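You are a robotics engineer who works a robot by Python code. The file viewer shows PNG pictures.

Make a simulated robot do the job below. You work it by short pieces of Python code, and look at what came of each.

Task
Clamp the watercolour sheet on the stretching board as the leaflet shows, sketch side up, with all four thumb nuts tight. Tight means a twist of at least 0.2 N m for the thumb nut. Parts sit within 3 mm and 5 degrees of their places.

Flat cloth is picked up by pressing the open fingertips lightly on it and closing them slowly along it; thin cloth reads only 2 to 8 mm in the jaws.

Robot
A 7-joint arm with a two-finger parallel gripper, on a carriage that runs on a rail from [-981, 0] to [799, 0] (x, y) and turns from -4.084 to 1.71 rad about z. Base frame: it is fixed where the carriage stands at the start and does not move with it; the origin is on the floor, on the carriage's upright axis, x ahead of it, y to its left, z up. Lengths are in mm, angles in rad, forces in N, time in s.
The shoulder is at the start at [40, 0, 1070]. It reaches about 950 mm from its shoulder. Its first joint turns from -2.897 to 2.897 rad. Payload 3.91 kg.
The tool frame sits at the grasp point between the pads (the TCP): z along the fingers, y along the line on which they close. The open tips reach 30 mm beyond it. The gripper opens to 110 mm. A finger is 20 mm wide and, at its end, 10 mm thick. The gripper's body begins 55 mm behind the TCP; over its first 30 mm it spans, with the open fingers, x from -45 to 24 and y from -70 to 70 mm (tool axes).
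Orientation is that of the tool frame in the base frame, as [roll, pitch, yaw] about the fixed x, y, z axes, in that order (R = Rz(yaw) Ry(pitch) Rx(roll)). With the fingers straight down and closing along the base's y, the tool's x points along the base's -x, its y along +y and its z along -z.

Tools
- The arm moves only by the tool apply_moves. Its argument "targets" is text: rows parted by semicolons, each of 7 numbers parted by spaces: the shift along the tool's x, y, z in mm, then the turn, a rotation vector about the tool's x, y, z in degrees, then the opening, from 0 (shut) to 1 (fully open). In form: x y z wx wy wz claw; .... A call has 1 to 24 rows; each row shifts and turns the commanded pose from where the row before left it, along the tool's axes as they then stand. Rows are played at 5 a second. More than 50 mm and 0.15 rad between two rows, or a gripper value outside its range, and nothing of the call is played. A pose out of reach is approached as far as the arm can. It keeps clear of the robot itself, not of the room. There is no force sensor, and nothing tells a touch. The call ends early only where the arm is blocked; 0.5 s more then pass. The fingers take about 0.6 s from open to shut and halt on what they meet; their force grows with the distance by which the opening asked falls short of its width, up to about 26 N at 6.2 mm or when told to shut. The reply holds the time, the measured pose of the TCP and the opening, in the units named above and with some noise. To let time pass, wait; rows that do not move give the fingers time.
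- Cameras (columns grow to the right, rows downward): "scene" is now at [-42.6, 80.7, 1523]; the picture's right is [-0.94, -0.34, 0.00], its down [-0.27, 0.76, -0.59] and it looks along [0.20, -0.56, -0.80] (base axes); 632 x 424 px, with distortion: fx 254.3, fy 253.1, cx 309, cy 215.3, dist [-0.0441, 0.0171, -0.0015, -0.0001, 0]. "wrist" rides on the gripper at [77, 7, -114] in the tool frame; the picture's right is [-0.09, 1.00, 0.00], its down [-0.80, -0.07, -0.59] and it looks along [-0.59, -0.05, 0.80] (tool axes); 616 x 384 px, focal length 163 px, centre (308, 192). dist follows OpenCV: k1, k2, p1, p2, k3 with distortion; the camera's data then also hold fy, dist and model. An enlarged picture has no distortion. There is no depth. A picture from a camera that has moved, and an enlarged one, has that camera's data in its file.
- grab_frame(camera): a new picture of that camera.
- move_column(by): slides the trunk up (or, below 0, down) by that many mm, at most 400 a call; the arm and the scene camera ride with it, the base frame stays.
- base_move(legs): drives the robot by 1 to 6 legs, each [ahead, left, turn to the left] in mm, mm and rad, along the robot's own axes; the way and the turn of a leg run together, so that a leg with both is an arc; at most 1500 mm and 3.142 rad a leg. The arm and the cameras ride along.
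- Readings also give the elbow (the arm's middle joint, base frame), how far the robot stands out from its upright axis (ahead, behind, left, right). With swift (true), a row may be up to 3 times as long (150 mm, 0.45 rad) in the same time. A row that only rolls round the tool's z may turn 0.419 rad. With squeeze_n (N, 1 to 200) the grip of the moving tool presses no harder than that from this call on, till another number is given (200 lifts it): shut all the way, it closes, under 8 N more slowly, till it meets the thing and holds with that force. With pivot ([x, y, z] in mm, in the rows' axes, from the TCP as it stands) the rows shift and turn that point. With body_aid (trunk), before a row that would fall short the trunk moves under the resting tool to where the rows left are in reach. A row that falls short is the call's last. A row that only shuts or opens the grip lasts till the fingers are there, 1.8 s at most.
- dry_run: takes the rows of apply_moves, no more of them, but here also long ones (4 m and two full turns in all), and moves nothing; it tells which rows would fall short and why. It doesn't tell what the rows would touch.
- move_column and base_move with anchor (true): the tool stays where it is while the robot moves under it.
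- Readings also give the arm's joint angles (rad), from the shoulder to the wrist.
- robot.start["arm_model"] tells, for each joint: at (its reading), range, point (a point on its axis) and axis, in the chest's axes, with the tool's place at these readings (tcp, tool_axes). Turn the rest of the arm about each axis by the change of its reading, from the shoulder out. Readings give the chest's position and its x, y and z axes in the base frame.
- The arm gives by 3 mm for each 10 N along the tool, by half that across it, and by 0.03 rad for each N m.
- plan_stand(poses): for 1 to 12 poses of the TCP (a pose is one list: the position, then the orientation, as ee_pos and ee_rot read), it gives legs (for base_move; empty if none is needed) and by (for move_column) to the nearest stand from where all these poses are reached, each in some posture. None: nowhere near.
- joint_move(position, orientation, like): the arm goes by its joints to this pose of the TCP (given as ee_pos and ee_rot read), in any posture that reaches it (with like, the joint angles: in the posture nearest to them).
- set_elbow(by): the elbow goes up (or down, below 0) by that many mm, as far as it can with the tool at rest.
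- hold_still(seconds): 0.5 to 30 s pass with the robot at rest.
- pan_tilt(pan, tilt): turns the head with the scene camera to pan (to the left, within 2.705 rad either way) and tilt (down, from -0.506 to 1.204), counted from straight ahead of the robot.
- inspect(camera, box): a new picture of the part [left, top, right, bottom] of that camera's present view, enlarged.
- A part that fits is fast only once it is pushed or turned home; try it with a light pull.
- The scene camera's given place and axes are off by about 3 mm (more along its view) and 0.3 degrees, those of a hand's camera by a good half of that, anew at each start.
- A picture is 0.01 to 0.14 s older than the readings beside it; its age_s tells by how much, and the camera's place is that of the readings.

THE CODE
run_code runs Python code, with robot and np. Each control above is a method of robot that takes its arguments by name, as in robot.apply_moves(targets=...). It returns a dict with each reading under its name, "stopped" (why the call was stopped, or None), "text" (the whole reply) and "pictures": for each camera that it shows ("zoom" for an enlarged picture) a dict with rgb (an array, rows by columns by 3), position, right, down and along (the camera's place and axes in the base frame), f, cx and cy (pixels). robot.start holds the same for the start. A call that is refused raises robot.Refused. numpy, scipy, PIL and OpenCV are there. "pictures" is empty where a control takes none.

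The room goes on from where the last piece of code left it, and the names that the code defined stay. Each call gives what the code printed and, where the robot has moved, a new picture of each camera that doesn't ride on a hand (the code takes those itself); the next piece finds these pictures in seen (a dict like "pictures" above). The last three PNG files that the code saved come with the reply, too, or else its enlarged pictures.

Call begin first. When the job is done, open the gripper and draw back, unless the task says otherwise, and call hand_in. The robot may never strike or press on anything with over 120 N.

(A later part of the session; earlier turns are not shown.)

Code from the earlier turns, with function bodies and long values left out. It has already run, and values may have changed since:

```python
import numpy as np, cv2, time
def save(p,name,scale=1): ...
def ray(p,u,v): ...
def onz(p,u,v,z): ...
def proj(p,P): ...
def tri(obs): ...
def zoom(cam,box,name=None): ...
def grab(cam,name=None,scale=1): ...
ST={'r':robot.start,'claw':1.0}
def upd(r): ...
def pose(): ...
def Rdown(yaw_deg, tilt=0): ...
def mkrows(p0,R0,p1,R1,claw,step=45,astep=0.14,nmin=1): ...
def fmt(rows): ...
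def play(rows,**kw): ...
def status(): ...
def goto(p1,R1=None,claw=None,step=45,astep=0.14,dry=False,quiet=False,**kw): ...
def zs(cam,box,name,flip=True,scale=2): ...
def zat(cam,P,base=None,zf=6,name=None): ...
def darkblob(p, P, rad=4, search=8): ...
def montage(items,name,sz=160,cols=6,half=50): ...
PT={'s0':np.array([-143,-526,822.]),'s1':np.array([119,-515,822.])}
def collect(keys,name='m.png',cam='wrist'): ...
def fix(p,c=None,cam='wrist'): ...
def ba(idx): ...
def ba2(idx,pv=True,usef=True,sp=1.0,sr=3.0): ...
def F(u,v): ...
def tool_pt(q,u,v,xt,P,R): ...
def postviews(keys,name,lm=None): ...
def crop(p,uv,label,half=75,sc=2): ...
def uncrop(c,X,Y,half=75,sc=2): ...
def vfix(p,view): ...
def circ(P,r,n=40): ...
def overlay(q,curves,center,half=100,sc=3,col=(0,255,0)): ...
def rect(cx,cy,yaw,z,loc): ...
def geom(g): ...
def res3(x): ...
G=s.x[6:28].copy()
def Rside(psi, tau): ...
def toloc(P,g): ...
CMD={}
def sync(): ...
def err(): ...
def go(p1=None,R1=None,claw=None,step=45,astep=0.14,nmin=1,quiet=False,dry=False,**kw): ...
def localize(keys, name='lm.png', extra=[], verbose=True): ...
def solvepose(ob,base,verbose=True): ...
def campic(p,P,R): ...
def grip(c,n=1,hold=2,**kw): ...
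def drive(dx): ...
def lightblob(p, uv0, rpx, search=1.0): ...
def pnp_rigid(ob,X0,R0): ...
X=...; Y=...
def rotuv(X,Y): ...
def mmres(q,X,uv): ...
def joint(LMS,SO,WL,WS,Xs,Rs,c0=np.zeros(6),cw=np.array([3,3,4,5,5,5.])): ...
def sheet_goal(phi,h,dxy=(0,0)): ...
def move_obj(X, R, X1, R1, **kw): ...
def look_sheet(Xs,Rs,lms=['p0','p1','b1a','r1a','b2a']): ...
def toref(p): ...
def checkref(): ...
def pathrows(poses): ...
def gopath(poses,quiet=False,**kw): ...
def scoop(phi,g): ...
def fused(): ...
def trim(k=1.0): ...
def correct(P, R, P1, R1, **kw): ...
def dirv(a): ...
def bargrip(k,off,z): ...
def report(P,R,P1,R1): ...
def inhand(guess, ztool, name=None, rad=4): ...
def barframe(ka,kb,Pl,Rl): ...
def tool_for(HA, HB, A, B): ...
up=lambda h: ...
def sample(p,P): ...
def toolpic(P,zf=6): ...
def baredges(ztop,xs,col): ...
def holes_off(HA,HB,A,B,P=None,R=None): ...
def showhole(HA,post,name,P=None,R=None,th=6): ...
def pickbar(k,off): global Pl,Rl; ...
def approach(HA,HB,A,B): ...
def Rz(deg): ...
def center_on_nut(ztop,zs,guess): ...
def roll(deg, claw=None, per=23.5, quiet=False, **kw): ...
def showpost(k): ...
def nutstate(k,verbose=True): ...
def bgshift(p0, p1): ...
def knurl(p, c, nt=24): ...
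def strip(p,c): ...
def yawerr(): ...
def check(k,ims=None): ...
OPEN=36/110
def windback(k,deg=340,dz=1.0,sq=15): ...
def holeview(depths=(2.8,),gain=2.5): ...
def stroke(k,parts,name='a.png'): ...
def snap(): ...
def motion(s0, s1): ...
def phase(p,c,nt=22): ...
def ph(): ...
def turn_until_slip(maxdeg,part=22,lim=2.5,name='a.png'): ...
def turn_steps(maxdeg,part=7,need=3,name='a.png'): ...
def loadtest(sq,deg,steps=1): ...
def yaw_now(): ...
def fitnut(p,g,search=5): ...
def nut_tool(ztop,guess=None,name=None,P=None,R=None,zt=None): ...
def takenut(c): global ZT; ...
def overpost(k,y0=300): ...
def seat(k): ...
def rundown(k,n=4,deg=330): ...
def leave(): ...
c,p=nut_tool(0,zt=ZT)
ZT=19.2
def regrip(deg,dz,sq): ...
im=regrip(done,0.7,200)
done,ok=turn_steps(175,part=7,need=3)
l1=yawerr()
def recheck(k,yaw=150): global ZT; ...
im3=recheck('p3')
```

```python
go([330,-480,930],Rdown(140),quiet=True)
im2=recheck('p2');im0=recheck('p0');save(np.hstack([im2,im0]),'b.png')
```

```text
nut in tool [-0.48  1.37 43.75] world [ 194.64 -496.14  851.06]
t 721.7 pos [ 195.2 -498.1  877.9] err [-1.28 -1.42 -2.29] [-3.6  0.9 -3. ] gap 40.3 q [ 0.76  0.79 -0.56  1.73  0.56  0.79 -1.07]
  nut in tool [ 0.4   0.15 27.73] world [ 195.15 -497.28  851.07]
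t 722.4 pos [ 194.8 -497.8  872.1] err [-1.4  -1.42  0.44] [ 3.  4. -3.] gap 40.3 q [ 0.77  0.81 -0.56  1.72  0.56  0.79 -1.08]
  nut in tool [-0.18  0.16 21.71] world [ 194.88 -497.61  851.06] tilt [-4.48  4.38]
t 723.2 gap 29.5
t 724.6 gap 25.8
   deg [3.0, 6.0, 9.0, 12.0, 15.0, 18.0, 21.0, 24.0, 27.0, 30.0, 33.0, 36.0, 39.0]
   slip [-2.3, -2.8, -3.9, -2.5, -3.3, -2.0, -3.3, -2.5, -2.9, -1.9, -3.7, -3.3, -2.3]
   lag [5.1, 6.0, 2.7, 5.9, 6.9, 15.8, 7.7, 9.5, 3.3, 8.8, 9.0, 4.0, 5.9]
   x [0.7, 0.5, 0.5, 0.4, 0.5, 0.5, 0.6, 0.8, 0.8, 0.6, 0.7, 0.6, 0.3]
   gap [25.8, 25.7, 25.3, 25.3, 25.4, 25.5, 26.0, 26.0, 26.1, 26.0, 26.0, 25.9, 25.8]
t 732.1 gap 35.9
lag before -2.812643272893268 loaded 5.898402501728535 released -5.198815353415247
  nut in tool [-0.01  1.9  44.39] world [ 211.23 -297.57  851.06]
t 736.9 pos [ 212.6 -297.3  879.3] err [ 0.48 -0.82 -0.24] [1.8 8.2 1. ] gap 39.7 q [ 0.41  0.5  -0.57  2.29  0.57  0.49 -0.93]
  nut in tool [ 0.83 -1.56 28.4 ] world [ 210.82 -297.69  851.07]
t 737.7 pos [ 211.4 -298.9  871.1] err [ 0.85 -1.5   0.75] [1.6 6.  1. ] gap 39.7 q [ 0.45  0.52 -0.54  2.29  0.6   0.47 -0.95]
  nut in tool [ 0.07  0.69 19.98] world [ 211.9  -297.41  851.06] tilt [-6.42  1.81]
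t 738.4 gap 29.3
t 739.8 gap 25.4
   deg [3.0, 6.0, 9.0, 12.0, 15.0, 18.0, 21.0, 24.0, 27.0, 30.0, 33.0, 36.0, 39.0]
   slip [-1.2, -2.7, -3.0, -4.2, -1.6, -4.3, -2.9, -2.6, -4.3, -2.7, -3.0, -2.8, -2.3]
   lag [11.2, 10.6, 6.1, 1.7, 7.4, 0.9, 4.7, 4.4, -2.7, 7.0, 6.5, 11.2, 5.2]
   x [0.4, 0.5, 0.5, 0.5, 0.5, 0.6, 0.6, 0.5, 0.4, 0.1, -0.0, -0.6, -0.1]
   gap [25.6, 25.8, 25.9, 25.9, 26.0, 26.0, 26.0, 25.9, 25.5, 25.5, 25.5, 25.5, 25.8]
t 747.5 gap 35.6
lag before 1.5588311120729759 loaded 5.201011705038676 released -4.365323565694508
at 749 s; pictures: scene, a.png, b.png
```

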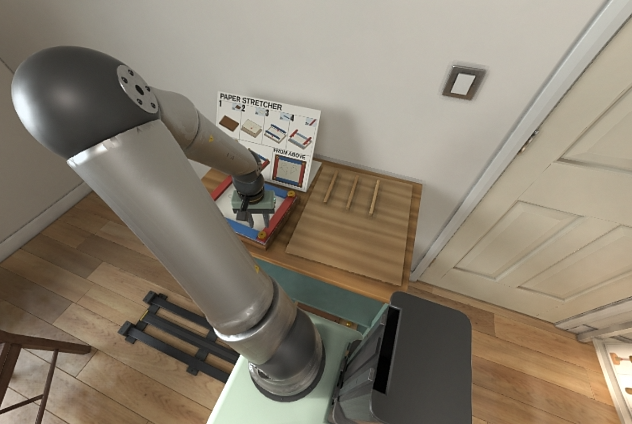

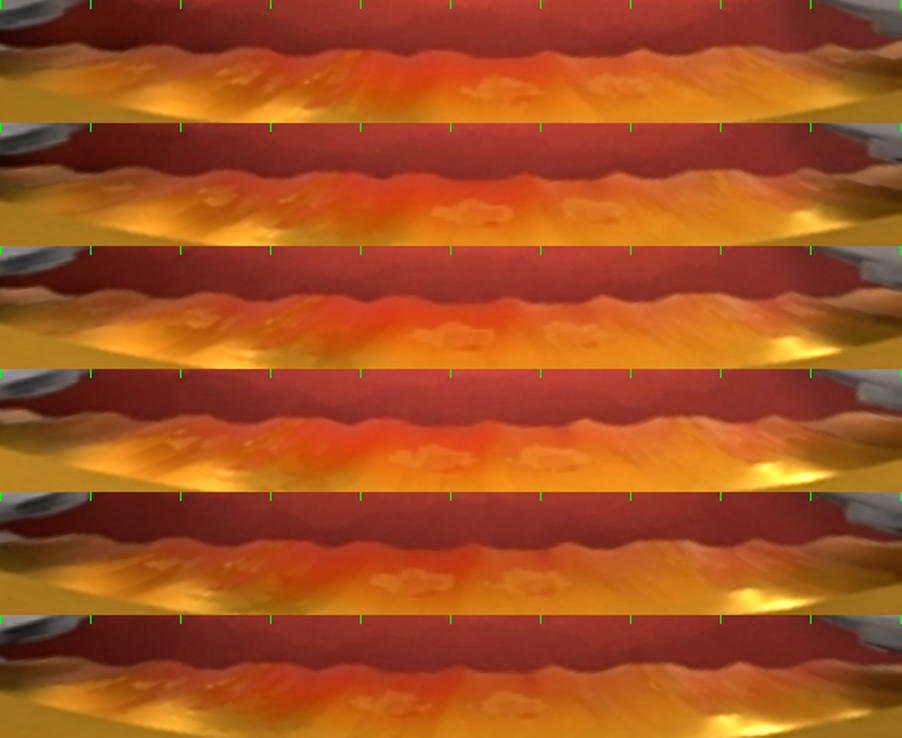

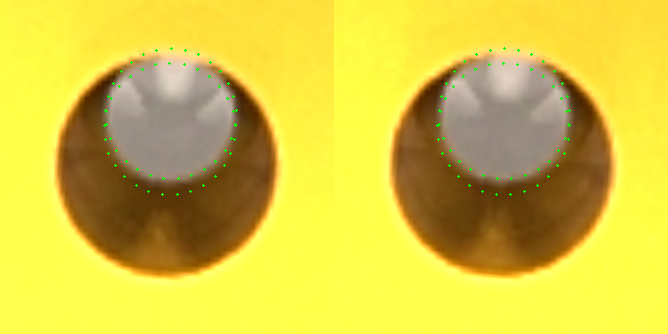

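```python
go([335,-380,960],Rdown(85.4,-10),claw=1.0,quiet=True)
go([335,-360,930],Rdown(85.4,-42))
P,R=fused();base=campic(grab('wrist'),P,R)
ims=[zat('wrist',PT[k]+[0,8,-12],base,zf=5)['rgb'][::-1,::-1] for k in ['p1','p0']]
save(np.hstack(ims).copy(),'a.png')
go([335,-420,1050],Rdown(85.4,5))
P,R=fused();p=campic(zoom('wrist',[150,0,466,200]),P,R)
xs=np.arange(170,-170,-0.4);ys=np.arange(-140,140,0.4);Y,X=np.meshgrid(ys,xs,indexing='ij')
c_,s_=np.cos(np.radians(G[2])),np.sin(np.radians(G[2]))
im=sample(p,np.c_[G[0]+c_*X.ravel()-s_*Y.ravel(),G[1]+s_*X.ravel()+c_*Y.ravel(),0*X.ravel()+837]).reshape(len(ys),len(xs),3).astype(np.uint8)
save(im,'b.png')
```

```text
t 751.8 pos [ 336.  -361.2  931.6] err [ 1.  -1.2  1.6] [ 3.1  0.9 -7.6] gap 110.1 q [-0.34  0.93 -1.15  2.13  0.7   0.23  0.54]
Traceback (most recent call last):
  File "code104", line 5, in <module>
    ims=[zat('wrist',PT[k]+[0,8,-12],base,zf=5)['rgb'][::-1,::-1] for k in ['p1','p0']]
         ~~~~~~~~~~~~~~~~~~~~~~~~~~~~~~~~~~~~~~^^^^^^^
TypeError: 'NoneType' object is not subscriptable
at 752 s; pictures: scene
```

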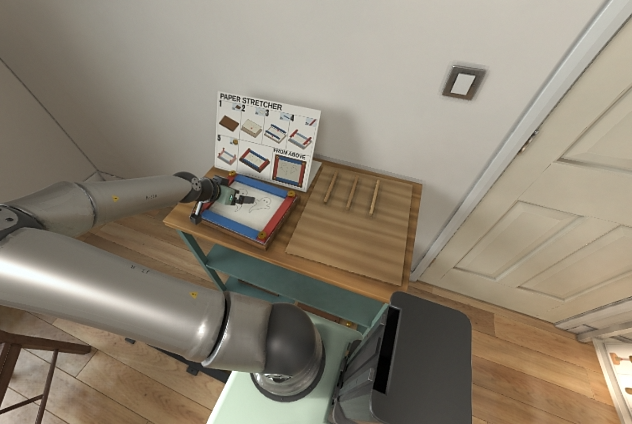

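```python
go([350,-295,920],Rdown(85.4,-42))
P,R=fused();base=campic(grab('wrist'),P,R)
ims=[zat('wrist',PT[k]+[0,8,-12],base,zf=5) for k in ['p1','p0']]
ims=[i['rgb'][::-1,::-1] for i in ims if i is not None]
if ims: save(np.hstack(ims).copy(),'a.png')
go([335,-400,1060],Rdown(85.4,5))
P,R=fused();p=campic(zoom('wrist',[150,0,466,200]),P,R)
xs=np.arange(170,-170,-0.4);ys=np.arange(-140,140,0.4);Y,X=np.meshgrid(ys,xs,indexing='ij')
c_,s_=np.cos(np.radians(G[2])),np.sin(np.radians(G[2]))
im=sample(p,np.c_[G[0]+c_*X.ravel()-s_*Y.ravel(),G[1]+s_*X.ravel()+c_*Y.ravel(),0*X.ravel()+837]).reshape(len(ys),len(xs),3).astype(np.uint8)
save(im,'b.png')
```

```text
t 752.8 pos [ 349.8 -295.8  920.4] err [-0.2 -0.8  0.4] [ 3.1  0.9 -5.6] gap 110.1 q [-0.55  1.   -1.2   2.19  0.73  0.3   0.66]
t 754.6 pos [ 335.  -401.6 1060. ] err [ 0.  -1.6  0. ] [ 0.8  0.5 -1.5] gap 110.1 q [ 0.2   0.68 -1.03  1.57  0.64  1.32  0.3 ]
at 755 s; pictures: scene, a.png, b.png
```

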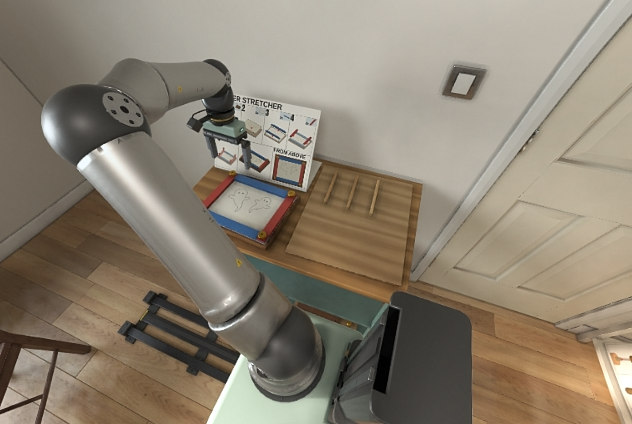

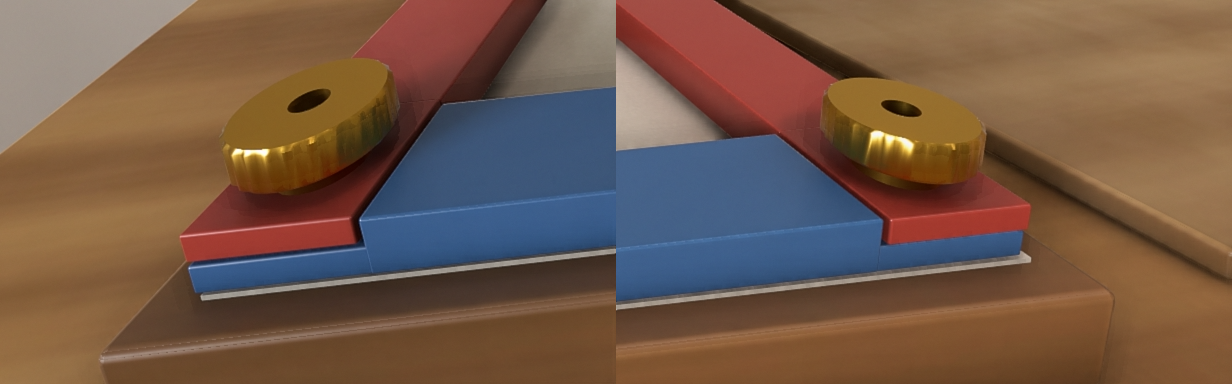

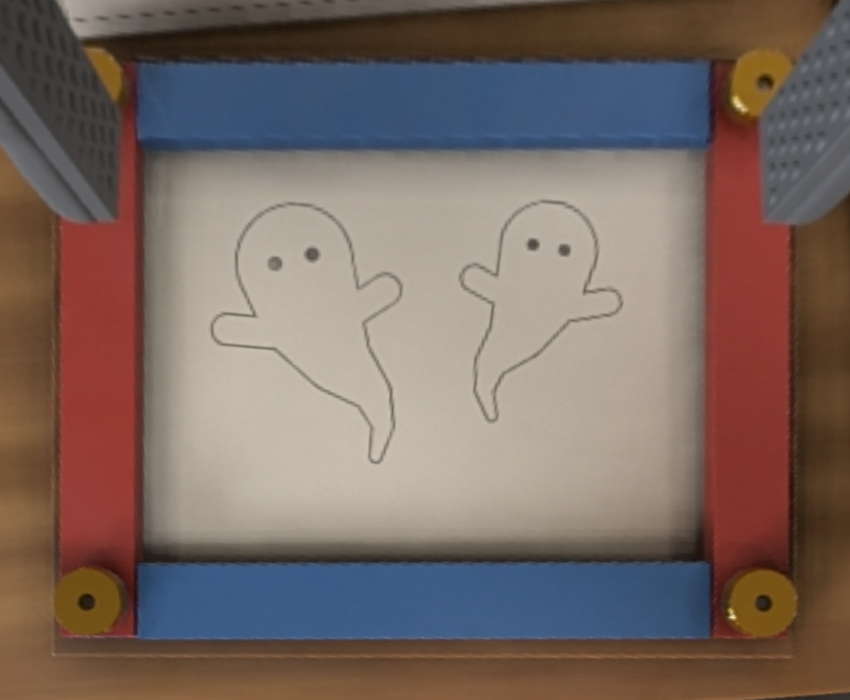

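```python
go([-120,-380,1120],Rdown(120),claw=1.0)
upd(robot.hold_still(seconds=2))
sz=zat('scene',[330,-430,860],zf=3.5);save(sz,'c.png',2);print(ST['r']['finger_gap'])
```

```text
t 757.3 pos [-120.3 -380.4 1119.9] err [-0.3 -0.4 -0.1] [-2.5  0.4 -3.4] gap 110.1 q [ 0.62  0.14 -1.31  1.98  0.15  1.13 -0.95]
110.1
at 759 s; pictures: scene, c.png
```

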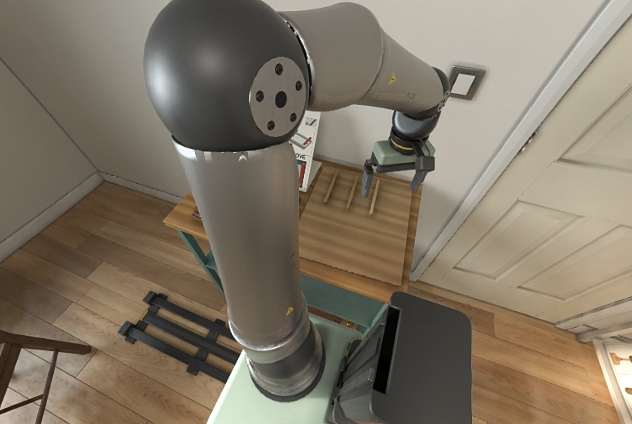

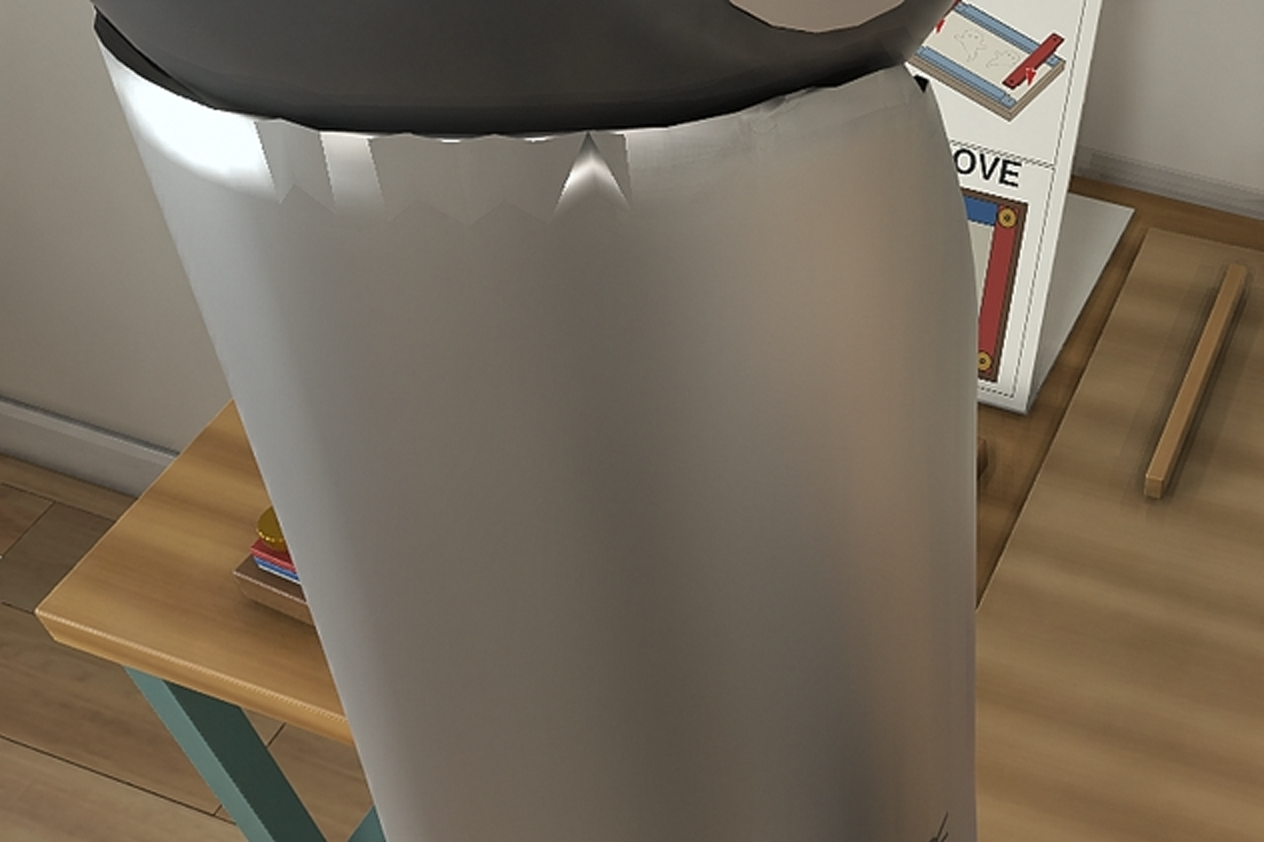

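Request:
hand_in()

```text
Handed in.
```

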